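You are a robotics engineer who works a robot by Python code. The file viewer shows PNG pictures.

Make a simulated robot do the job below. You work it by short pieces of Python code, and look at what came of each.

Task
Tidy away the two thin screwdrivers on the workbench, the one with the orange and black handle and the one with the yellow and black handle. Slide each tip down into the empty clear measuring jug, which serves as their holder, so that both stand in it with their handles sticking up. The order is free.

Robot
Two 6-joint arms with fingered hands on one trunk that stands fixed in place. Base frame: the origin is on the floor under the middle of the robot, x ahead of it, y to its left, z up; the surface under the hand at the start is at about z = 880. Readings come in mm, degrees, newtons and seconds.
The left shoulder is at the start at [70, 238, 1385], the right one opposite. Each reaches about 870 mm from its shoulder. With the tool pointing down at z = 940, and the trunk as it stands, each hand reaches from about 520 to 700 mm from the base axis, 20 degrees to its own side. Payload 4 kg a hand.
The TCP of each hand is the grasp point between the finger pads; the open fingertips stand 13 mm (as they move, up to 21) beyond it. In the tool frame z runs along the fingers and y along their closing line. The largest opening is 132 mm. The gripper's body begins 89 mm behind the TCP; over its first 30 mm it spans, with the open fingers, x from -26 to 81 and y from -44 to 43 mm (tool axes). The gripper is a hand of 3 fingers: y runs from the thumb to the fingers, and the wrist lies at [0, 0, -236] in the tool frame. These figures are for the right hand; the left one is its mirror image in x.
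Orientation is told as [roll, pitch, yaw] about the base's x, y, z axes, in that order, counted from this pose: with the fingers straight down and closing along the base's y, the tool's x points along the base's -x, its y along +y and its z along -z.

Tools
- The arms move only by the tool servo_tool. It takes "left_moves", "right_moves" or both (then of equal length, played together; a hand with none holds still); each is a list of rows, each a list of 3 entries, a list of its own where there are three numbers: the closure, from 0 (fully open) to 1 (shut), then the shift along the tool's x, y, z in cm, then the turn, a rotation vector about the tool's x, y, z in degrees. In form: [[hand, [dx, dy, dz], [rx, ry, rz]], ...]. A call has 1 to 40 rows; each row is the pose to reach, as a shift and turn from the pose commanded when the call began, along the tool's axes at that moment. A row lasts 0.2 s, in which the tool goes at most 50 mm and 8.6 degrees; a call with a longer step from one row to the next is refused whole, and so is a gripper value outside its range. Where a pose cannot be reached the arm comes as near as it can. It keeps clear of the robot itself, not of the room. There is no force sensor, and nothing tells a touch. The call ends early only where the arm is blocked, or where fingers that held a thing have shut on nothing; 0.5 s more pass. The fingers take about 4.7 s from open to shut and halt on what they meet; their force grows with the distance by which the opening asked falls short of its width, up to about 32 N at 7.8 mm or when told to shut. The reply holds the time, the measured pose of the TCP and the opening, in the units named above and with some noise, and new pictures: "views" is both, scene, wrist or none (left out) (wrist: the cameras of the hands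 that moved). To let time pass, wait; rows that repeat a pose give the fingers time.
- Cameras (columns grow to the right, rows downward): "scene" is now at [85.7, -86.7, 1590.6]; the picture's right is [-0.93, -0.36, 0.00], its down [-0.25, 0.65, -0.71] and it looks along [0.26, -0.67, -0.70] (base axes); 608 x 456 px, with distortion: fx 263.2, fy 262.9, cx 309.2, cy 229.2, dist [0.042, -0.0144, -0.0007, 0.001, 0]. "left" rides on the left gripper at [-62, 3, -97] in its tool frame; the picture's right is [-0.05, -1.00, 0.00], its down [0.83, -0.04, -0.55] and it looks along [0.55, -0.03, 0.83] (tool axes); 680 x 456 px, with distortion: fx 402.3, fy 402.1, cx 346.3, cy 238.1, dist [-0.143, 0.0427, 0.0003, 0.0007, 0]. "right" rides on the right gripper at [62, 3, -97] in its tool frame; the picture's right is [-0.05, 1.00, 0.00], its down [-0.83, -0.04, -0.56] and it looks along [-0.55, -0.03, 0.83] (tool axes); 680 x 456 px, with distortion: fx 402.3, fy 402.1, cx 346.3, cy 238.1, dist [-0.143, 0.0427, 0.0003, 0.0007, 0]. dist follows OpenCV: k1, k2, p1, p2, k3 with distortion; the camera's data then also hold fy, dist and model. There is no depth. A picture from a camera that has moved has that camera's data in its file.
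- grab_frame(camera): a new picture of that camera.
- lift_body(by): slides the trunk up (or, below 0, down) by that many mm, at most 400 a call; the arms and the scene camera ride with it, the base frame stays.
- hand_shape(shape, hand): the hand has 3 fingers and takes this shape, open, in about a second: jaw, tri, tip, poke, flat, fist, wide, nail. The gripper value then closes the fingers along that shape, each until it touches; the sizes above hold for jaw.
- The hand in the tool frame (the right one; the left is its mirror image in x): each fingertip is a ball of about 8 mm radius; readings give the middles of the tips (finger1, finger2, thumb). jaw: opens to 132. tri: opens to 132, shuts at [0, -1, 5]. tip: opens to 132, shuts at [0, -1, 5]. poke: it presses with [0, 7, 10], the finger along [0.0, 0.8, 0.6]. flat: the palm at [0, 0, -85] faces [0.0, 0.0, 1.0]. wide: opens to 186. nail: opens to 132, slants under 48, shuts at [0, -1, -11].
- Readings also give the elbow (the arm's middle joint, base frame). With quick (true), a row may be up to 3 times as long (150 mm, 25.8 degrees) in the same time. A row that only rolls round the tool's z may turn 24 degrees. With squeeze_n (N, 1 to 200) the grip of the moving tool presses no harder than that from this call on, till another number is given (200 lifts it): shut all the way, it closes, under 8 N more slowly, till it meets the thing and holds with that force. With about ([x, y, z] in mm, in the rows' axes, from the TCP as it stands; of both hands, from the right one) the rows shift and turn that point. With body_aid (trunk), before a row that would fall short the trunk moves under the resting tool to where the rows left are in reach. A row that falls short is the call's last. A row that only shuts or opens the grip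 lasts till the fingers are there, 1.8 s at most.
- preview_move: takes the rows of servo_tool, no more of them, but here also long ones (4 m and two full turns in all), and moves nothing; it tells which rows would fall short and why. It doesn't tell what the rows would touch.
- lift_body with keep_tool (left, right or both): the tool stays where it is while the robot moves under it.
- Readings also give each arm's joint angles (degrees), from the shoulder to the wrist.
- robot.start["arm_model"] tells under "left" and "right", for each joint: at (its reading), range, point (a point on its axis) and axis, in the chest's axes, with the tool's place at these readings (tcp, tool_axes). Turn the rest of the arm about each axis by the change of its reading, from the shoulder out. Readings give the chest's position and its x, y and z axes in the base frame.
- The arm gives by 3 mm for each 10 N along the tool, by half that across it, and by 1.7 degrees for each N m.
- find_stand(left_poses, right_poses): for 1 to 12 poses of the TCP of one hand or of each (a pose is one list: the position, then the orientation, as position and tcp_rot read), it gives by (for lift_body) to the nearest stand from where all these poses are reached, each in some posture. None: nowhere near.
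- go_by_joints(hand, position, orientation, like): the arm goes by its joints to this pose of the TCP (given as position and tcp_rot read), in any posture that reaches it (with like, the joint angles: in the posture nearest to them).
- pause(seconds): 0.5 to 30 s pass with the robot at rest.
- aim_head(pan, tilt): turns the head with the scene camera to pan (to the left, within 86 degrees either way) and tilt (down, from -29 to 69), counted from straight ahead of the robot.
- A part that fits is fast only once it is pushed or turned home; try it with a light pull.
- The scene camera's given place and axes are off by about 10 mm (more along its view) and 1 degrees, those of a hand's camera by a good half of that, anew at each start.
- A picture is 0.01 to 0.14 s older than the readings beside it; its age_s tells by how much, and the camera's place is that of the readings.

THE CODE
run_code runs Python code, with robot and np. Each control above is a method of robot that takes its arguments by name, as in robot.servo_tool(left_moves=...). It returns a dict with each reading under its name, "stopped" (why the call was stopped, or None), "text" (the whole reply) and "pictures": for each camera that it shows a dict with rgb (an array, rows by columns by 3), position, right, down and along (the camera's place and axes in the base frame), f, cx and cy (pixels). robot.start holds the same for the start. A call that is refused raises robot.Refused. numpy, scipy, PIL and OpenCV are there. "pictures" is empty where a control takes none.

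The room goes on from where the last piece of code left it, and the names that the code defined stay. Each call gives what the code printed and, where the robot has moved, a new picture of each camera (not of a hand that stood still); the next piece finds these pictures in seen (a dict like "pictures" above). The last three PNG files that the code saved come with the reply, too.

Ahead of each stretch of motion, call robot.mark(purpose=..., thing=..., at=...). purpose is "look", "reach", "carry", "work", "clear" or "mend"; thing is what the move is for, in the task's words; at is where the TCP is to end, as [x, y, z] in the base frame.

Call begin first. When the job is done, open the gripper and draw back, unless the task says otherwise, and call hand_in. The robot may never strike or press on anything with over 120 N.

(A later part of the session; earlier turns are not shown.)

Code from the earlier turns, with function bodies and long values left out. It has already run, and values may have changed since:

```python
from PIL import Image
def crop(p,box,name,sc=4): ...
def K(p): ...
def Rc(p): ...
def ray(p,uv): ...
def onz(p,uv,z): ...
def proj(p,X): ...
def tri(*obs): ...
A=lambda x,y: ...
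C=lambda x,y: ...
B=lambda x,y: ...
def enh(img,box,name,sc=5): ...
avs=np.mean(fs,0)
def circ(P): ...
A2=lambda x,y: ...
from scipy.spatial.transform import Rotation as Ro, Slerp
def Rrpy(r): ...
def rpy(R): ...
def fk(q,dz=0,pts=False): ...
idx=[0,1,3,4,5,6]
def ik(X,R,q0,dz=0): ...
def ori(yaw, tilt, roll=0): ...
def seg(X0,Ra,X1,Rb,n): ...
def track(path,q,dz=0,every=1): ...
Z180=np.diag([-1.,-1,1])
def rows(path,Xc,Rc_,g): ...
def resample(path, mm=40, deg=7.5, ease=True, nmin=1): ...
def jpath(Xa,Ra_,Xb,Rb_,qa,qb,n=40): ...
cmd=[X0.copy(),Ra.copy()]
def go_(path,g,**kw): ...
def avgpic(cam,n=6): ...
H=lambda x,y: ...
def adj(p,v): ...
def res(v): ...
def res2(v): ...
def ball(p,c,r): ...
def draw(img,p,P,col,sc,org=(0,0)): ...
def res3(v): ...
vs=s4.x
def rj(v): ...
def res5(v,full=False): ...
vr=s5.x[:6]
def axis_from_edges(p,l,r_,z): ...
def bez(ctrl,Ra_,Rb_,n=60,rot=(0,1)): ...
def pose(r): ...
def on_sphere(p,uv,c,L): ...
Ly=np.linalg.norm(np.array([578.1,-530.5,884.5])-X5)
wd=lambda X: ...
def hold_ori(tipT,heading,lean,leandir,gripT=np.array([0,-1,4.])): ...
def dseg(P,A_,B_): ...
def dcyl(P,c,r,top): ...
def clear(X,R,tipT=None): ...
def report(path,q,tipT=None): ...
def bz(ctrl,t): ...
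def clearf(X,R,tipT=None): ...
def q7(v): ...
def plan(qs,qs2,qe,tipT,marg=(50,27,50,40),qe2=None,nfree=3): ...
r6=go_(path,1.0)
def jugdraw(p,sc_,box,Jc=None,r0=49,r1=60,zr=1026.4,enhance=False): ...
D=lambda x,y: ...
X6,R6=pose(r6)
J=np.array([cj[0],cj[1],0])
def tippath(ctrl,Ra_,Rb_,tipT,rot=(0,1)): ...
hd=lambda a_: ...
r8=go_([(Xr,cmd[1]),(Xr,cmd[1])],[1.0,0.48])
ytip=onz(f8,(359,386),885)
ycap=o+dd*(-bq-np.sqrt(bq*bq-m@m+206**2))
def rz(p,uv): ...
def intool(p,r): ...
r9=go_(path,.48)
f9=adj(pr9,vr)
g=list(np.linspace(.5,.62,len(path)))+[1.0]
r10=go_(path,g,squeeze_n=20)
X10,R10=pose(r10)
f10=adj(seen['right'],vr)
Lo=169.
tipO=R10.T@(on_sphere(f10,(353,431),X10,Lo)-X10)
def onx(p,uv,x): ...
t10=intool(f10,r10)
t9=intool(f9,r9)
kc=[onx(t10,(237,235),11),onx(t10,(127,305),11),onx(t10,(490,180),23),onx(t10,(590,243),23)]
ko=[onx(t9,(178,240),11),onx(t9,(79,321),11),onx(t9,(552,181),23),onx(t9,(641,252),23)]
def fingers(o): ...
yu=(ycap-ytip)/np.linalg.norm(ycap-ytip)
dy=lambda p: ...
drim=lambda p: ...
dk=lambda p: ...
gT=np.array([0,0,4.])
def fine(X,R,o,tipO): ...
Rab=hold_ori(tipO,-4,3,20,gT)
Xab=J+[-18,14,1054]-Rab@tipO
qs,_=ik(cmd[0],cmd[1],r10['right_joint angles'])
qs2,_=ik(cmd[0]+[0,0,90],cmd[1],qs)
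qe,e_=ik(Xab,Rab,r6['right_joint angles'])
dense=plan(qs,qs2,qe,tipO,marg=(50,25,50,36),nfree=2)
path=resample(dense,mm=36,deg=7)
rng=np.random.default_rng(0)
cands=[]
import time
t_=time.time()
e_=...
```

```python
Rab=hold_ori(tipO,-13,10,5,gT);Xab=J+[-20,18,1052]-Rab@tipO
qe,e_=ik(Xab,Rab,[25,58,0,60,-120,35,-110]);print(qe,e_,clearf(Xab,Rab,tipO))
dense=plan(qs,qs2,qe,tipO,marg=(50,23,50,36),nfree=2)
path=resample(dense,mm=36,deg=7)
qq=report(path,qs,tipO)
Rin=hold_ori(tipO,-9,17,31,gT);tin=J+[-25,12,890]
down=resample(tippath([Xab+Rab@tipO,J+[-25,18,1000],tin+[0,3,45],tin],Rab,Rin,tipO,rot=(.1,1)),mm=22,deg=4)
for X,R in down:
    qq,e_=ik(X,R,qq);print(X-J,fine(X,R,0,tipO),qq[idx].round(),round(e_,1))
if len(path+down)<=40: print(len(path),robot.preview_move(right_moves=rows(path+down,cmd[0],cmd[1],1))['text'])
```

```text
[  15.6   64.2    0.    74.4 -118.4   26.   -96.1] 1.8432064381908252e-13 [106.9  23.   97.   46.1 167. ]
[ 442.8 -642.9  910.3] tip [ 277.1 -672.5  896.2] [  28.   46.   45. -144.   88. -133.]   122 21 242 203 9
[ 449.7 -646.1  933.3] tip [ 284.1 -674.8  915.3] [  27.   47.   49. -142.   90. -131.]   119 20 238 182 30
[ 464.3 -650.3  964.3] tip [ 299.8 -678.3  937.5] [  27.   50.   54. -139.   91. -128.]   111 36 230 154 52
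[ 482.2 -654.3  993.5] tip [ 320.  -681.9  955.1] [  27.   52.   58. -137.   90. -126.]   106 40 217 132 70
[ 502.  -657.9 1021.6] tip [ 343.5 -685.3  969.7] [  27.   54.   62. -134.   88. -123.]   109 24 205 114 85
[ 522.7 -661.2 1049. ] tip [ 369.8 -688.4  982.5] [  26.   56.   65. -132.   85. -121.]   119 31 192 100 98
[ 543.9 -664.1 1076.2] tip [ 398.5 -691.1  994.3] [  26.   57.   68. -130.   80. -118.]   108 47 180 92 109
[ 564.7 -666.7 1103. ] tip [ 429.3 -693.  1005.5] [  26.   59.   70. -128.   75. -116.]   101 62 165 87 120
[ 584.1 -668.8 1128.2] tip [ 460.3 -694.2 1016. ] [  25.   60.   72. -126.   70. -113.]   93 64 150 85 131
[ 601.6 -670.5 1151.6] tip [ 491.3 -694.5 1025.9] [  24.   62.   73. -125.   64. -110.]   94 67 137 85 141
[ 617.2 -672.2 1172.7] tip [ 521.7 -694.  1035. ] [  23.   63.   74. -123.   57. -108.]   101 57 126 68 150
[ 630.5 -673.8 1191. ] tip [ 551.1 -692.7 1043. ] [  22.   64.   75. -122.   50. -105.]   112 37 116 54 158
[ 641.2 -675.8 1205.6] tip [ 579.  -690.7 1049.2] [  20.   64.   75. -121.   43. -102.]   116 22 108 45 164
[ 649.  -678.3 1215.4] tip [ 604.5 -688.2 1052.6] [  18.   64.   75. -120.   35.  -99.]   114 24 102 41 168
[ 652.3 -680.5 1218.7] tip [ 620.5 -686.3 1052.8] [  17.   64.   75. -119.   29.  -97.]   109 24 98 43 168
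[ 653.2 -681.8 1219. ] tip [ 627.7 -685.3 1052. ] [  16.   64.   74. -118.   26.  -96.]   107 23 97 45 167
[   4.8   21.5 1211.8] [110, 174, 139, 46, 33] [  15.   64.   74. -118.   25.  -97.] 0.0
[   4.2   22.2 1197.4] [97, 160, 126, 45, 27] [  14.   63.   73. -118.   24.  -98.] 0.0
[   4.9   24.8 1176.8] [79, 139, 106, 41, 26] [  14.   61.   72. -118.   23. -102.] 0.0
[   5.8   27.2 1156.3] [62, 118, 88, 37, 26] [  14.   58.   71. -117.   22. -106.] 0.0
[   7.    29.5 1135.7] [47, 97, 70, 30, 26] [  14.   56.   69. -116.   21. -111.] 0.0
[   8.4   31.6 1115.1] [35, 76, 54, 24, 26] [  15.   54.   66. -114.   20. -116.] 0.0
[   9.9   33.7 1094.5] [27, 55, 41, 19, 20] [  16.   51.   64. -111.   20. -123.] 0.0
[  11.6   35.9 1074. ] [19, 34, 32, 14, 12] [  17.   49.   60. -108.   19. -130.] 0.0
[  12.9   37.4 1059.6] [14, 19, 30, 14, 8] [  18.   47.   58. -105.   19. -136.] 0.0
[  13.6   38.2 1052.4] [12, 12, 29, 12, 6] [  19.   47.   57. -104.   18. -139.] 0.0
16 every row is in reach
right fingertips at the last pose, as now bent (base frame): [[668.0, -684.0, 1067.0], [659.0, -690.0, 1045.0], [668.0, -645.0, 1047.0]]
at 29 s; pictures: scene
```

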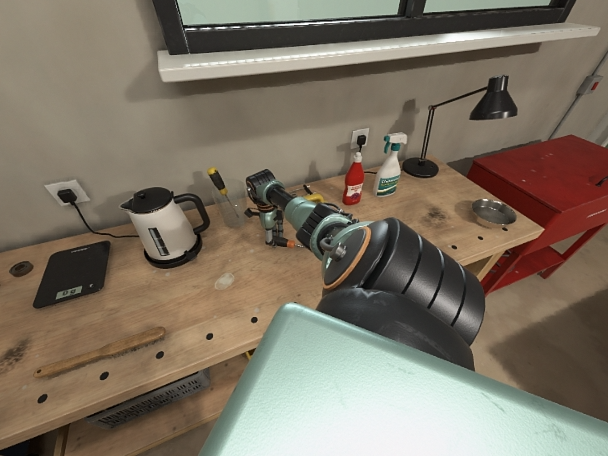

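```python
robot.mark(purpose='carry',thing='screwdriver with the orange and black handle',at=Xab.round().tolist())
r11=go_(path,1.0)
pr11=avgpic('right');ps11=avgpic('scene')
jugdraw(adj(pr11,vr),4,(220,256,540,456),zr=1024,r0=47.5,enhance=True).save('a.png')
jugdraw(adj(ps11,vs),5,(150,70,330,250),zr=1024,r0=47.5).save('b.png')
```

```text
stopped None
clock 33.3
right_position [654.1, -683.1, 1218.2]
right_tcp_rot [17.5, 71.3, -175.4]
right_finger_gap 28.5
right_fingertips [[11.7, 21.4, 5.7], [-12.5, 22.5, 4.4], [0.6, -21.2, 1.9]]
right_joint angles [14.8, 64.9, 0.0, 75.2, -118.5, 25.9, -95.1]
chest position [2.8, -1.7, 1384.1]
cmd [ 653.2 -681.8 1219. ] [  17.5   71.5 -175.6]
at 33 s; pictures: scene, right, a.png, b.png
```

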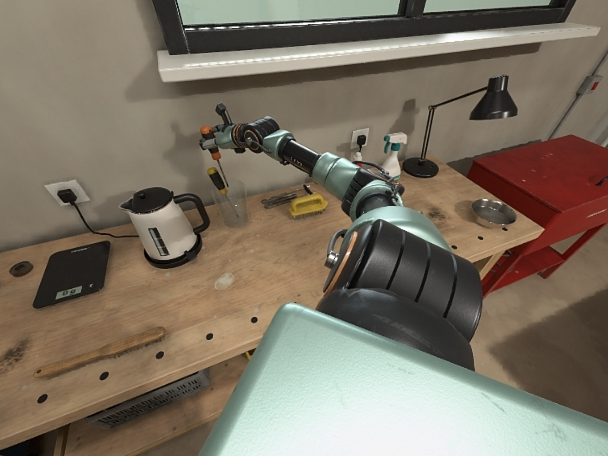

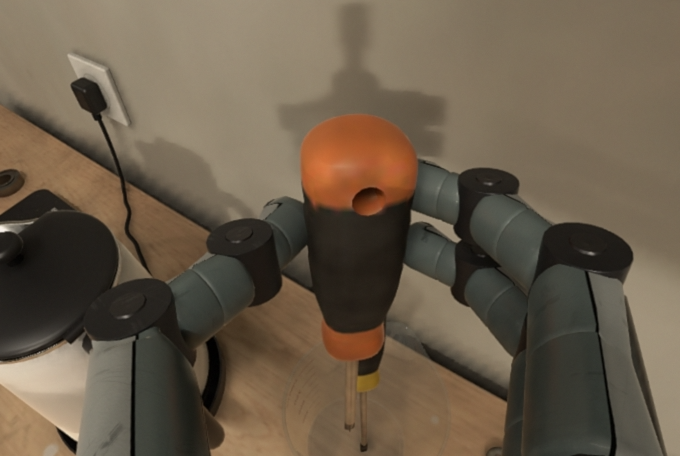

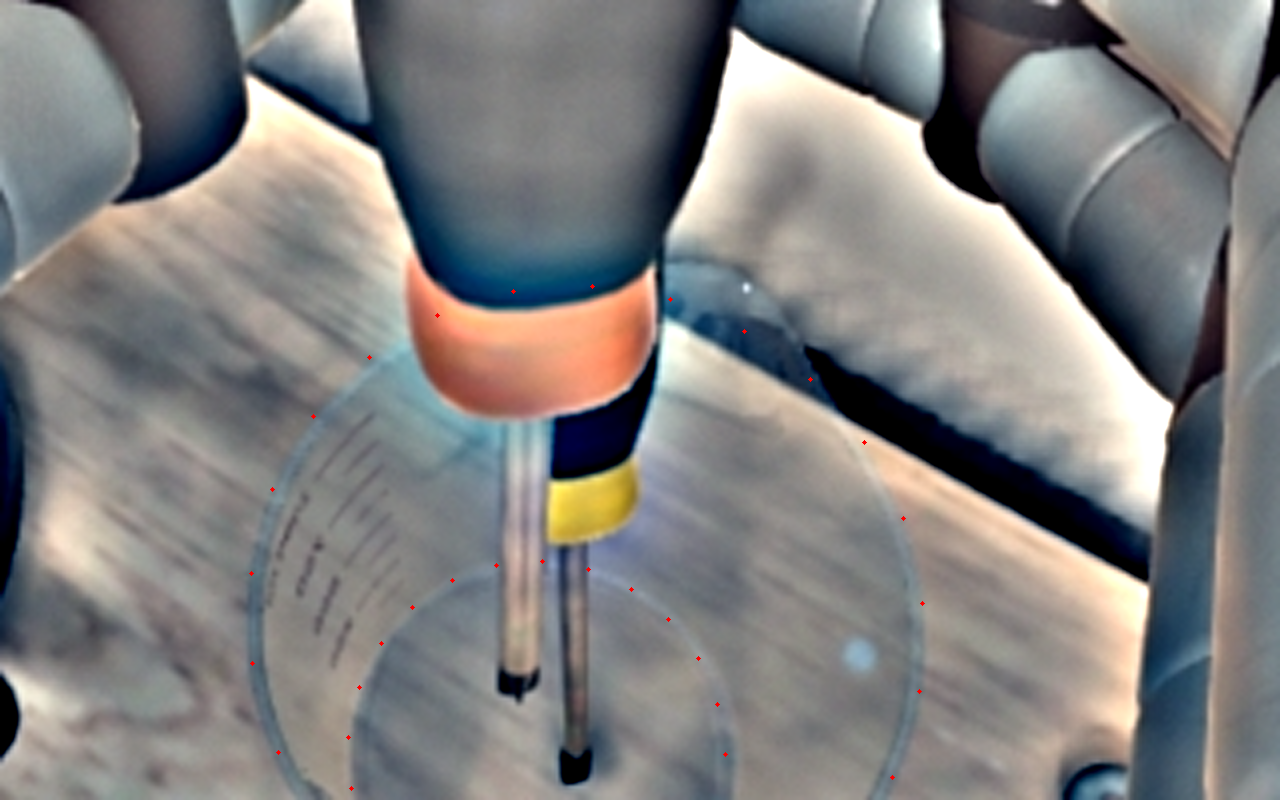

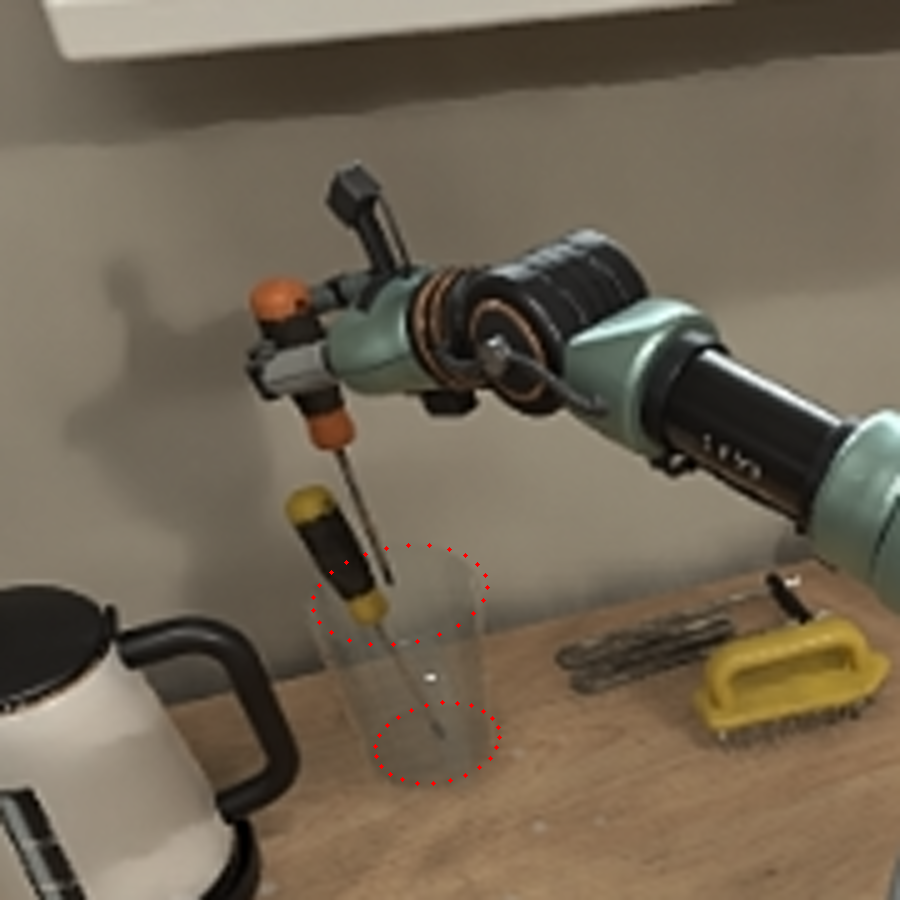

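```python
X11,R11=pose(r11);f11=adj(pr11,vr);E=lambda x,y:(220+x/4-.5,256+y/4-.5)
P,er=tri((f11,E(519,701)),(adj(ps11,vs),(150+392/5-.5,70+586/5-.5)));print(P,er,np.linalg.norm(P-X11),'yellow by the same way',np.linalg.norm(np.array([650.3,-691.8,1061])-X6),Ly)
print('yellow tip',onz(f11,E(575,783),885)-J)
Lo=176.
tipO=R11.T@(on_sphere(f11,E(519,701),X11,Lo)-X11);print(tipO,X11+R11@tipO-J)
Rin=hold_ori(tipO,-9,16,32,gT);tin=J+[-25,11,888]
down=resample(tippath([cmd[0]+cmd[1]@tipO,J+[-25,18,1000],tin+[0,3,45],tin],cmd[1],Rin,tipO,rot=(.1,1)),mm=22,deg=4)
qq=r11['right_joint angles']
for X,R in down:
    qq,e_=ik(X,R,qq);print(X-J,fine(X,R,0,tipO),qq[idx].round(),round(e_,1))
print(fine(X,R,.7,tipO),fine(X,R,1,tipO))
print(robot.preview_move(right_moves=rows(down,cmd[0],cmd[1],1))['text'])
```

```text
[ 630.  -682.2 1048.6] [3.4, 3.4] 171.3554554288819 yellow by the same way 178.52022294406873 185.0690141541798
yellow tip [-11.   -6.7 885. ]
[-173.2   -9.8   29.7] [ -19.5   18.5 1044.1]
[   4.7   21.2 1212.1] [110, 174, 139, 45, 29] [  15.   64.   74. -118.   25.  -97.] 0.0
[   4.1   21.7 1198.1] [98, 161, 127, 44, 26] [  14.   63.   73. -118.   24.  -98.] 0.0
[   4.7   24.2 1178.2] [80, 141, 108, 40, 26] [  14.   61.   72. -117.   23. -102.] 0.0
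[   5.5   26.4 1158.3] [64, 120, 90, 37, 26] [  14.   59.   71. -116.   22. -106.] 0.0
[   6.6   28.5 1138.4] [49, 100, 73, 30, 26] [  14.   56.   69. -115.   21. -111.] 0.0
[   7.8   30.6 1118.5] [37, 79, 57, 25, 26] [  15.   54.   66. -113.   20. -117.] 0.0
[   9.1   32.7 1098.6] [28, 59, 44, 19, 22] [  16.   52.   64. -110.   19. -124.] 0.0
[  10.6   34.9 1078.8] [21, 38, 35, 14, 14] [  17.   50.   61. -107.   19. -131.] 0.0
[  11.7   36.6 1064.9] [16, 24, 32, 14, 10] [  18.   48.   59. -104.   18. -137.] 0.0
[  12.3   37.5 1057.9] [14, 17, 31, 13, 8] [  18.   47.   57. -102.   18. -140.] 0.0
[13, 18, 27, 13, 8] [13, 21, 24, 13, 8]
every row is in reach
right fingertips at the last pose, as now bent (base frame): [[667.0, -685.0, 1072.0], [658.0, -690.0, 1051.0], [666.0, -646.0, 1052.0]]
at 33 s; pictures: scene
```

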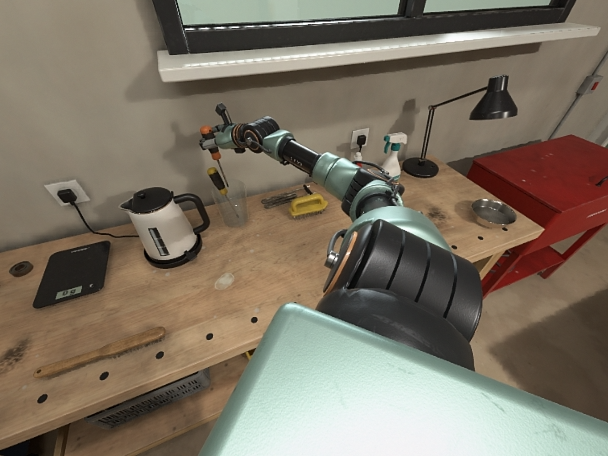

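```python
robot.mark(purpose='carry',thing='screwdriver with the orange and black handle',at=down[-1][0].round().tolist())
r12=go_(down,1.0)
pr12=avgpic('right');ps12=avgpic('scene')
jugdraw(adj(pr12,vr),3,(150,156,570,456),zr=1024,r0=47.5,enhance=True).save('a.png')
jugdraw(adj(ps12,vs),7,(180,130,310,250),zr=1024,r0=47.5).save('b.png')
```

```text
stopped None
clock 35.9
right_position [661.5, -664.7, 1058.8]
right_tcp_rot [34.6, 65.3, -155.8]
right_finger_gap 28.2
right_fingertips [[12.0, 21.3, 3.4], [-12.6, 22.2, 4.1], [0.5, -20.9, 3.4]]
right_joint angles [17.3, 47.6, 0.0, 58.8, -104.8, 18.1, -137.0]
chest position [2.9, -1.5, 1384.1]
cmd [ 660.1 -665.8 1057.9] [  34.6   65.4 -155.7]
at 36 s; pictures: scene, right, a.png, b.png
```

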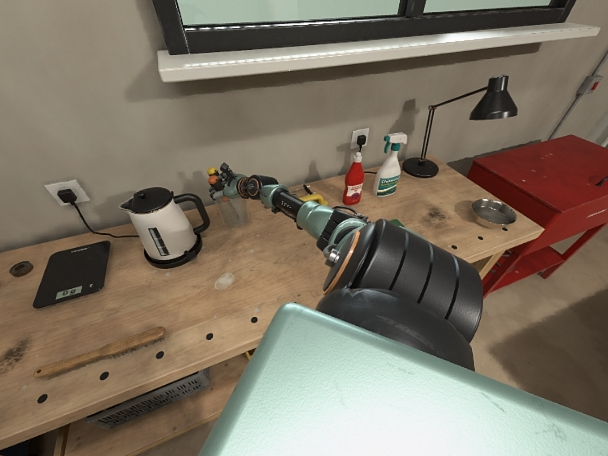

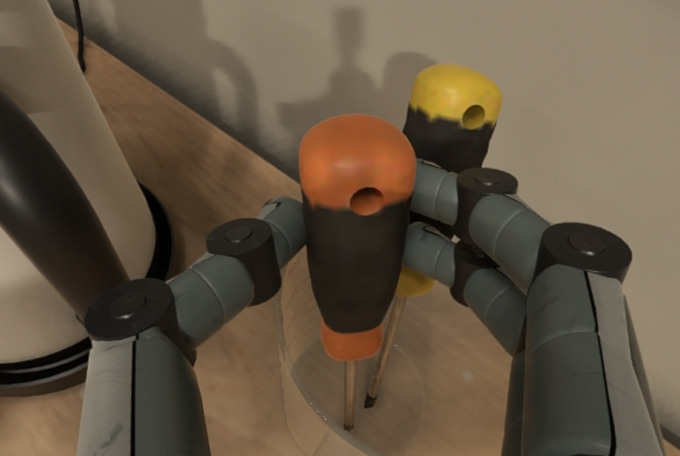

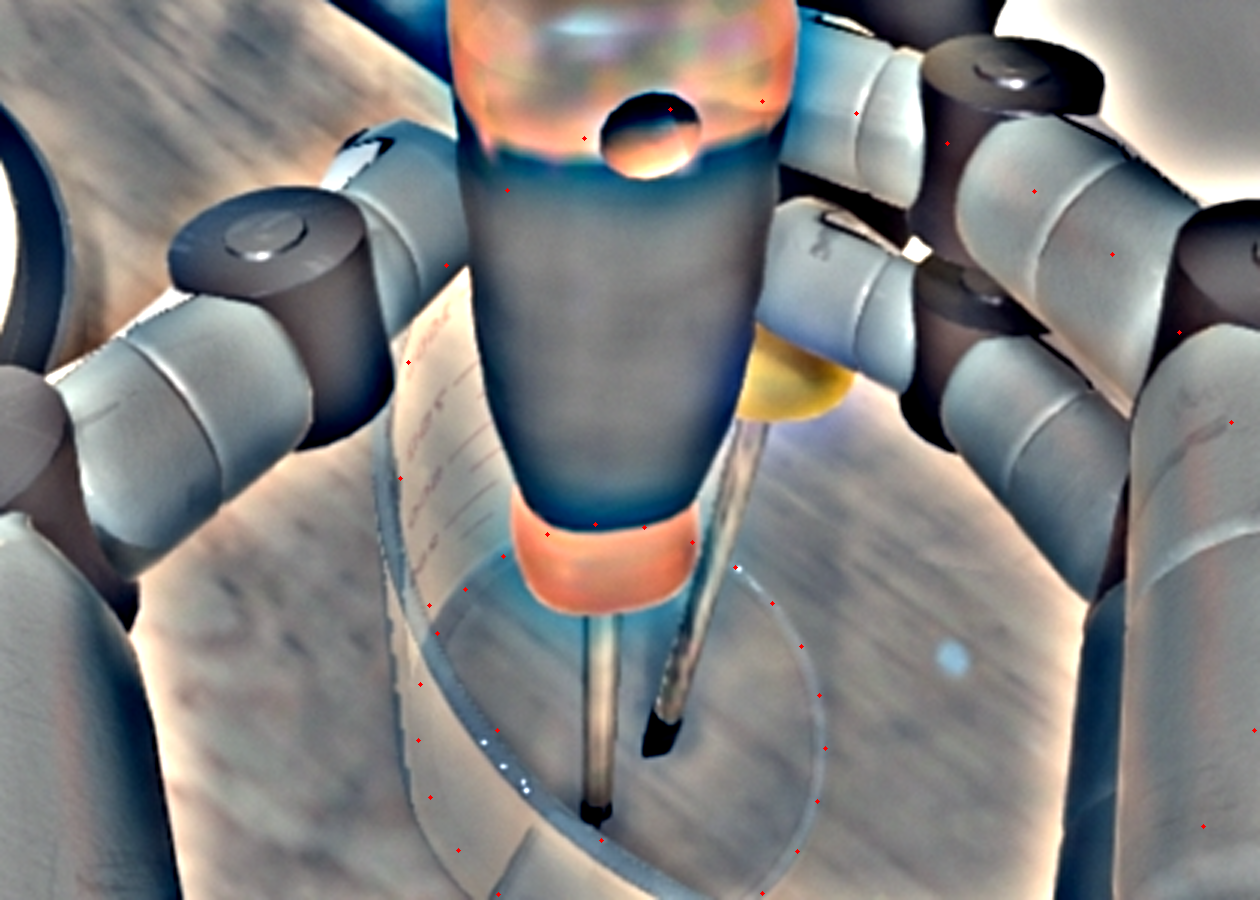

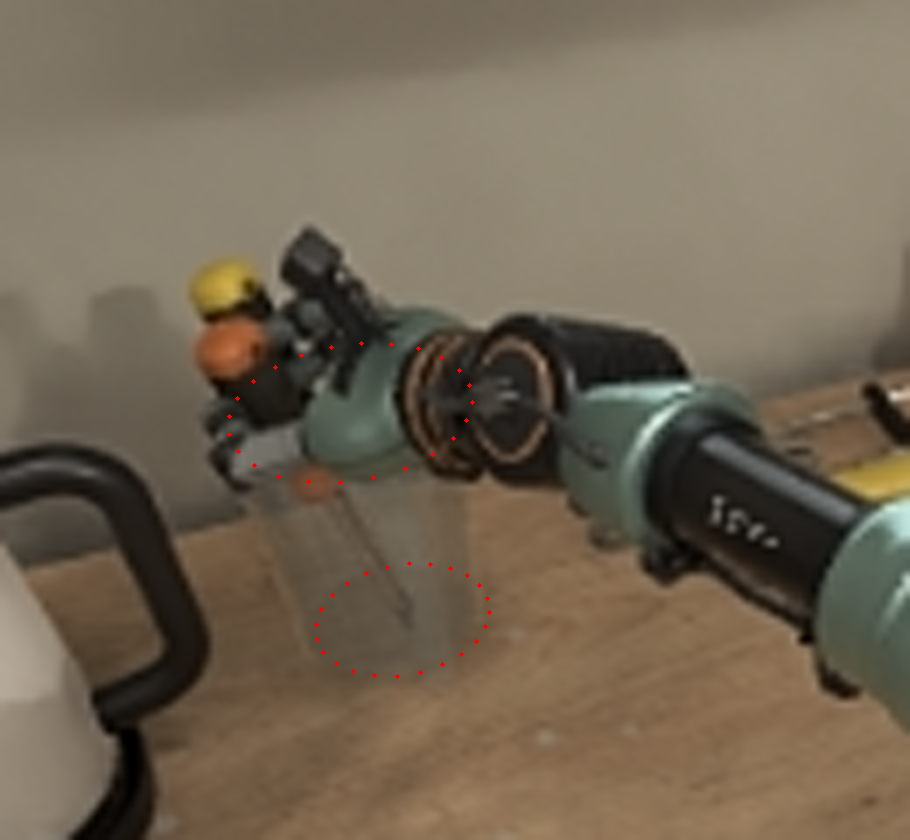

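```python
Xr=cmd[0]+[0,0,-2.5]
robot.mark(purpose='clear',thing='screwdriver with the orange and black handle',at=Xr.round().tolist())
r13=go_([(Xr,cmd[1]),(Xr,cmd[1])],[1.0,0.5])
ps13=avgpic('scene');crop(ps13,(180,130,310,250),'b.png',7)
qs,_=ik(cmd[0],cmd[1],r13['right_joint angles'])
qs2,_=ik(cmd[0]-cmd[1][:,2]*60+[0,0,15],cmd[1]@Ro.from_euler('y',-4,degrees=True).as_matrix(),qs);print(qs,qs2)
Xe=np.array([510,-645,1130.]);Re=ori(-15,48)@Z180
qe,e_=ik(Xe,Re,qs2);print(qe,e_)
dense=[fk(q7(bz([qs[idx],qs2[idx],qe[idx]],t))) for t in np.linspace(0,1,60)]
path=resample(dense,mm=32,deg=6)
_=report(path,qs)
for X,R in path[:4]: print(fine(X,R,1,tipO)[:3],cmd[1].T@(X-cmd[0]))
print(robot.preview_move(right_moves=rows(path,cmd[0],cmd[1],.5))['text'])
```

```text
stopped None
clock 37.3
right_position [660.7, -664.5, 1056.5]
right_tcp_rot [34.6, 65.1, -155.7]
right_finger_gap 64.5
right_fingertips [[11.6, 40.1, 4.6], [-12.1, 40.6, 4.9], [0.1, -42.0, 4.1]]
right_joint angles [17.2, 47.5, 0.0, 58.5, -104.0, 17.9, -137.9]
chest position [2.8, -1.4, 1384.1]
cmd [ 660.1 -665.8 1055.4] [  34.6   65.4 -155.7]
[  18.1   47.1    0.    56.9 -101.3   18.1 -141.3] [  -2.8   63.5    0.    79.6 -130.2   17.1  -89.2]
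[ -17.    90.     0.    86.4 -106.1   30.4  -66.9] 53.199624684136545
[ 652.3 -670.  1058.9] tip None [  16.   49.   59. -104.   18. -136.]   39 13 104 201 167
[ 636.8 -677.  1067.2] tip None [  12.   52.   63. -109.   18. -126.]   53 21 111 192 176
[ 614.9 -682.3 1082.2] tip None [   5.   59.   70. -115.   19. -110.]   67 37 124 176 194
[ 595.2 -680.4 1096.9] tip None [  -2.   67.   76. -117.   21.  -95.]   79 54 139 159 214
[ 582.6 -674.8 1105.3] tip None [  -7.   74.   80. -116.   23.  -85.]   86 62 153 148 225
[ 573.  -668.1 1110.2] tip None [ -11.   80.   83. -114.   26.  -77.]   90 67 165 140 231
[ 564.8 -660.9 1113.4] tip None [ -14.   85.   85. -110.   28.  -72.]   94 72 177 135 235
[ 559.5 -655.6 1115. ] tip None [ -16.   88.   86. -108.   30.  -68.]   96 75 185 133 237
[ 556.9 -652.8 1115.7] tip None [ -17.   90.   86. -106.   30.  -67.]   97 77 189 132 238
[21, 18, 32] [-0.6  5.9 -7.4]
[39, 22, 46] [ -0.   16.6 -23. ]
[65, 38, 63] [  4.3  28.1 -47.1]
[87, 56, 75] [ 10.5  32.4 -70.5]
every row is in reach
right fingertips at the last pose, as now bent (base frame): [[559.0, -694.0, 1121.0], [542.0, -691.0, 1105.0], [572.0, -613.0, 1113.0]]
at 37 s; pictures: scene, right, b.png
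```

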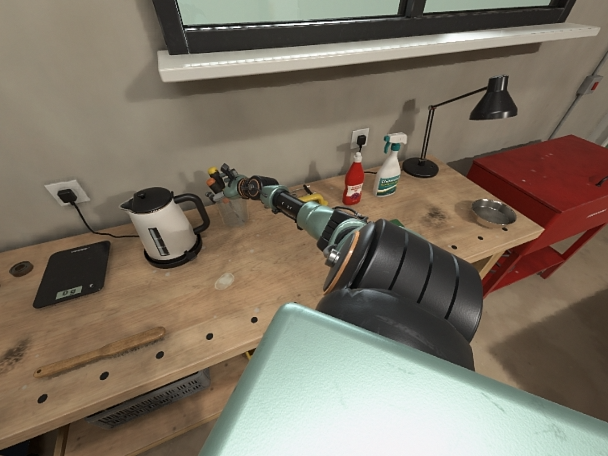

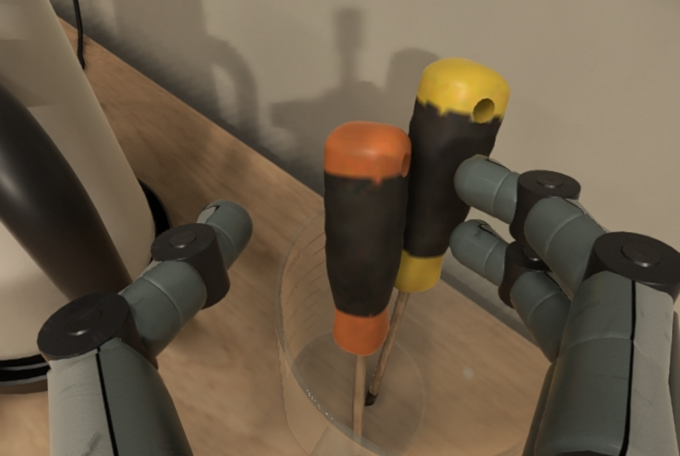

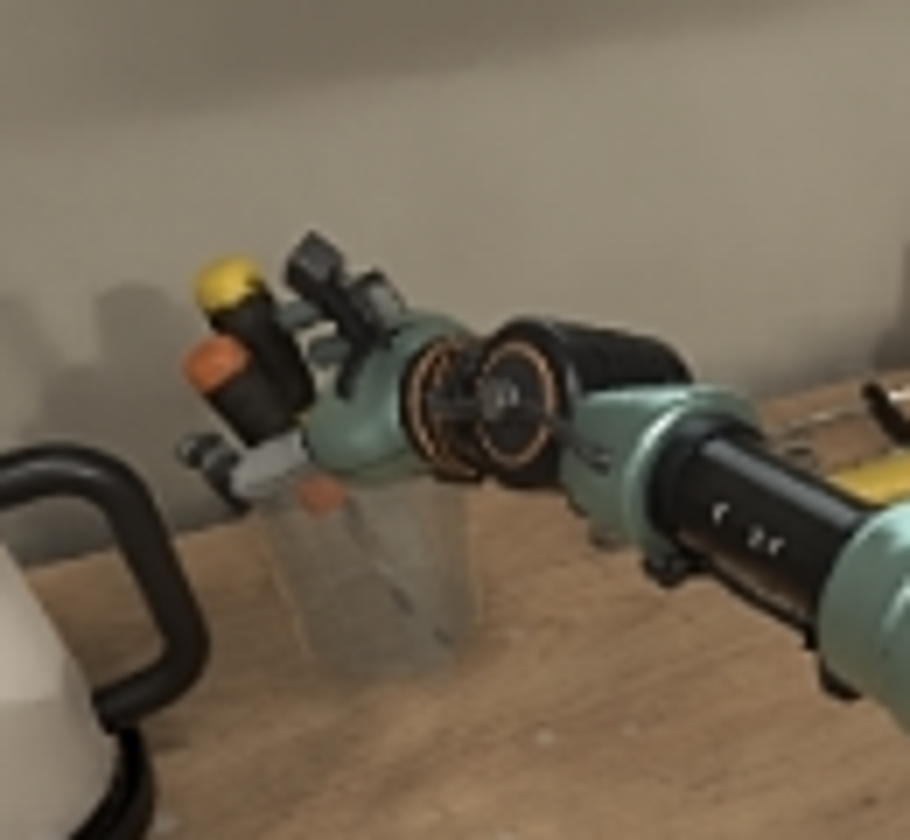

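```python
Xe=np.array([500,-625,1135.]);Re=ori(-5,28)@Z180
path=resample(bez([cmd[0],cmd[0]-cmd[1][:,2]*80+[0,0,18],Xe],cmd[1],Re),mm=30,deg=6)
qq=qs;ok=True
for X,R in path:
    qq,e_=ik(X,R,qq);f_=fine(X,R,1,tipO)[:3];print(X,cmd[1].T@(X-cmd[0]),f_,clearf(X,R),qq[idx].round())
    ok&=e_<.1 and qq[1]<78 and min(f_)>12 and clearf(X,R).min()>10 and qq[6]>-165
assert ok
g=np.clip(.5-.07*np.maximum(np.arange(len(path))-2,0),0,1);g[-1]=0
assert 'every row' in robot.preview_move(right_moves=rows(path,cmd[0],cmd[1],g))['text']
robot.mark(purpose='clear',thing='screwdriver with the orange and black handle',at=Xe.tolist())
r14=go_(path,g)
ps14=avgpic('scene');pr14=avgpic('right')
crop(ps14,(160,140,320,260),'a.png',6)
Image.fromarray(np.clip(np.abs(ps14['avg']*avs.mean()/ps14['avg'].mean()-avs)*3,0,255).astype(np.uint8)).resize((1216,912)).save('b.png')
```

```text
[ 653.7 -664.4 1059.4] [ 1.4  0.4 -7.5] [19, 22, 27] [ 34.5  16.3 106.5 196.5 168.7] [  16.   49.   60. -108.   20. -132.]
[ 640.9 -661.3 1067. ] [  4.    1.  -22.5] [33, 30, 32] [ 37.4  24.9 117.6 184.9 180. ] [  13.   52.   66. -116.   24. -119.]
[ 622.1 -656.9 1077.7] [  7.4   1.7 -44.3] [52, 43, 39] [ 42.9  36.1 134.  169.7 195.6] [   9.   58.   72. -119.   30. -107.]
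[ 603.  -652.1 1088.1] [ 10.3   2.1 -66.3] [72, 48, 51] [ 54.4  45.4 150.8 156.4 210.8] [   5.   63.   77. -118.   35. -100.]
[ 583.4 -647.2 1098. ] [ 12.8   2.3 -88.7] [93, 59, 67] [ 70.2  55.  168.3 145.2 223.9] [   1.   70.   81. -113.   39.  -95.]
[ 563.5 -642.1 1107.7] [  14.9    2.3 -111.4] [114, 74, 86] [ 88.8  68.2 186.2 136.1 234.9] [  -5.   78.   84. -106.   41.  -91.]
[ 543.1 -636.7 1117. ] [  16.5    2.  -134.3] [136, 93, 107] [109.   84.3 204.7 129.3 245.4] [-14.  90.  85. -93.  38. -89.]
[ 522.3 -631.1 1126. ] [  17.7    1.5 -157.6] [158, 112, 129] [130.3  99.3 223.8 124.8 255.2] [-10.  90.  85. -90.  48. -91.]
[ 507.5 -627.1 1132. ] [  18.3    1.  -174.1] [174, 124, 144] [145.7 110.  237.5 123.  261.6] [ -8.  90.  84. -89.  54. -91.]
[ 500. -625. 1135.] [  18.5    0.7 -182.4] [182, 130, 152] [153.5 115.6 244.4 122.6 264.7] [ -7.  90.  84. -89.  57. -91.]
Traceback (most recent call last):
  File "code38", line 8, in <module>
    assert ok
           ^^
AssertionError
at 37 s; pictures: none, as the robot has not moved
```

```python
Xe=np.array([490,-625,1100.]);Re=ori(-8,15)@Z180
path=resample(bez([cmd[0],cmd[0]-cmd[1][:,2]*80+[0,0,18],Xe],cmd[1],Re),mm=30,deg=7)
qq=qs;ok=True
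for X,R in path:
    qq,e_=ik(X,R,qq);f_=fine(X,R,1,tipO)[:3];print(X,cmd[1].T@(X-cmd[0]),f_,clearf(X,R),qq[idx].round())
    ok&=e_<.1 and qq[1]<78 and min(f_)>12 and clearf(X,R).min()>10 and qq[6]>-165
assert ok
g=np.clip(.5-.07*np.maximum(np.arange(len(path))-2,0),0,1);g[-1]=0
assert 'every row' in robot.preview_move(right_moves=rows(path,cmd[0],cmd[1],g))['text']
robot.mark(purpose='clear',thing='screwdriver with the orange and black handle',at=Xe.tolist())
r14=go_(path,g)
ps14=avgpic('scene');pr14=avgpic('right')
crop(ps14,(160,140,320,260),'a.png',6)
Image.fromarray(np.clip(np.abs(ps14['avg']*avs.mean()/ps14['avg'].mean()-avs)*3,0,255).astype(np.uint8)).resize((1216,912)).save('b.png')
```

```text
[ 653.7 -664.4 1059.3] [ 1.3  0.3 -7.5] [19, 22, 27] [ 34.3  16.2 106.5 195.7 169.1] [  16.   49.   60. -110.   20. -130.]
[ 640.7 -661.3 1066.4] [  3.4   0.9 -22.5] [32, 29, 32] [ 37.5  24.4 117.8 182.8 180.6] [  14.   52.   66. -119.   26. -115.]
[ 621.5 -656.9 1075.5] [  5.1   1.2 -44.1] [52, 41, 40] [ 43.1  33.7 134.6 167.2 195.7] [  11.   57.   72. -123.   35. -105.]
[ 601.6 -652.1 1083.1] [  5.3   1.1 -65.9] [72, 43, 51] [ 54.5  40.3 152.2 155.  209. ] [   9.   61.   76. -122.   43.  -99.]
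[ 580.9 -647.2 1089.3] [  3.9   0.6 -88. ] [92, 52, 67] [ 70.1  46.7 170.6 141.6 218.5] [   9.   65.   79. -119.   52.  -96.]
[ 559.6 -642.1 1094.1] [   1.    -0.4 -110.3] [113, 66, 86] [ 88.3  57.2 189.8 129.1 225.1] [   9.   68.   80. -116.   60.  -94.]
[ 537.5 -636.7 1097.5] [  -3.4   -1.9 -132.8] [135, 80, 107] [108.1  69.4 209.8 119.1 229.8] [  10.   69.   81. -114.   68.  -93.]
[ 514.7 -631.1 1099.4] [  -9.3   -3.8 -155.5] [157, 94, 128] [129.   79.8 230.3 111.2 232.6] [  12.   70.   81. -113.   76.  -92.]
[ 498.3 -627.1 1100. ] [ -14.3   -5.3 -171.5] [173, 105, 144] [144.2  89.  235.7 106.7 233.4] [  13.   70.   80. -112.   82.  -92.]
[ 490. -625. 1100.] [ -17.1   -6.2 -179.6] [181, 112, 152] [152.   94.1 237.9 104.7 233.5] [  14.   70.   80. -112.   85.  -92.]
stopped None
clock 40.3
right_position [492.0, -626.0, 1100.5]
right_tcp_rot [0.0, 15.1, 172.1]
right_finger_gap 131.7
right_fingertips [[11.7, 74.2, 5.4], [-12.5, 73.7, 5.1], [-0.1, -75.5, 4.5]]
right_joint angles [13.6, 70.0, 0.0, 80.4, -111.6, 84.9, -91.3]
chest position [2.6, -1.6, 1384.1]
cmd [ 490. -625. 1100.] [  0.  15. 172.]
at 40 s; pictures: scene, right, a.png, b.png
```

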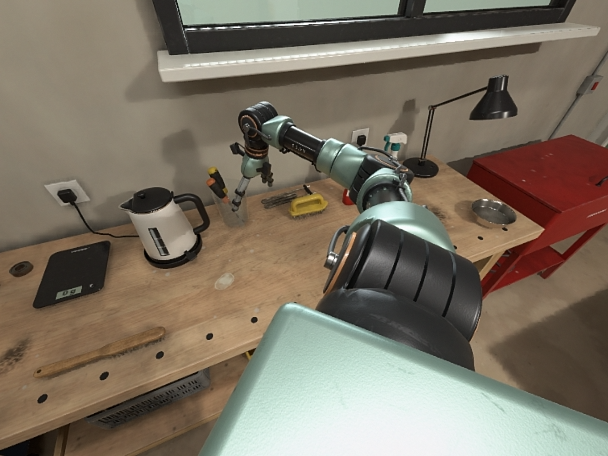

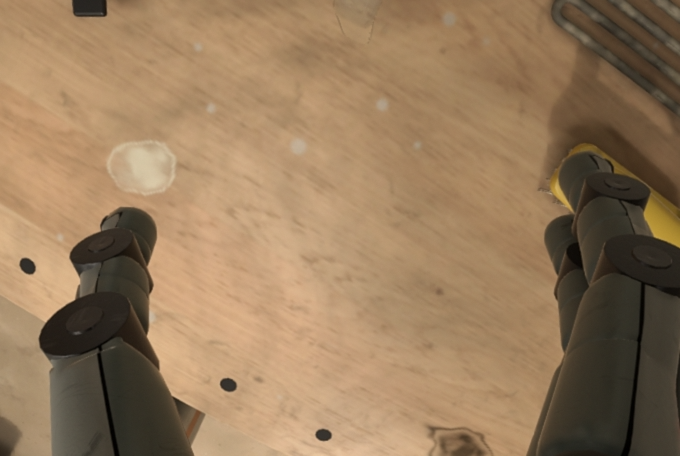

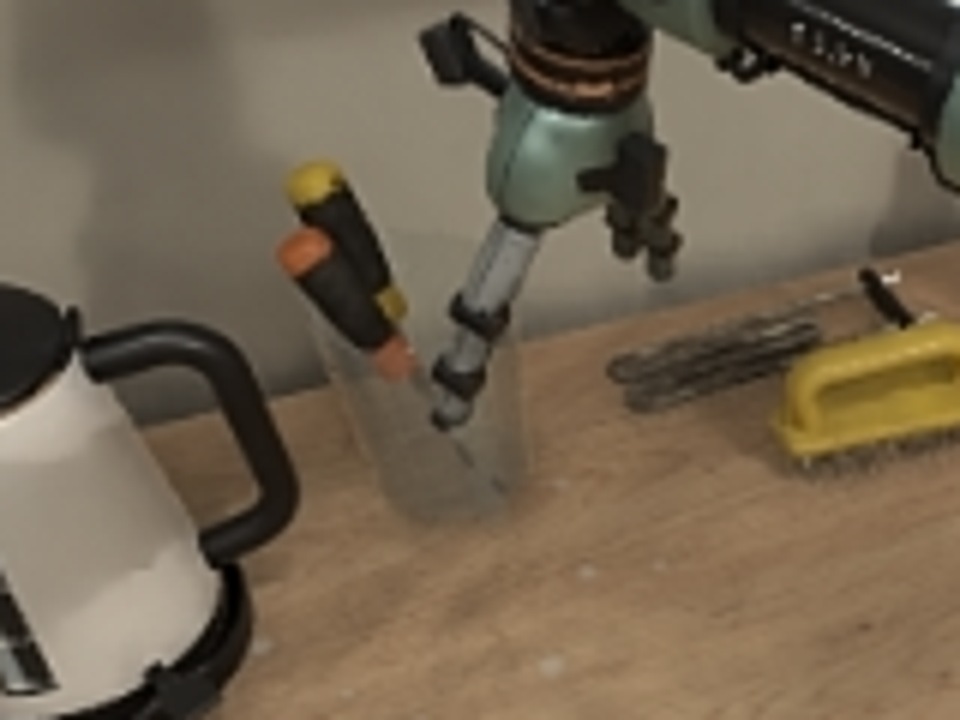

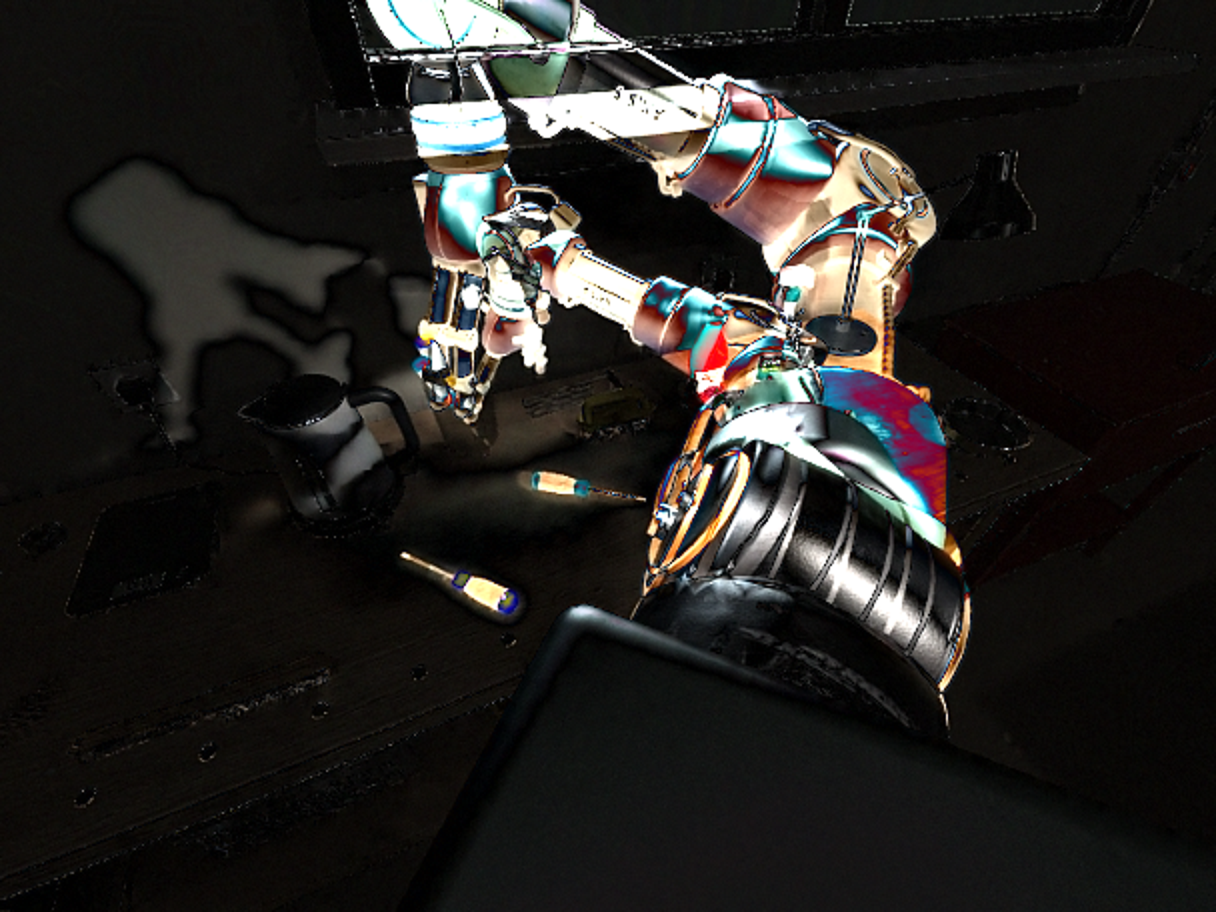

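Request:
hand_in()

```text
Handed in.
```

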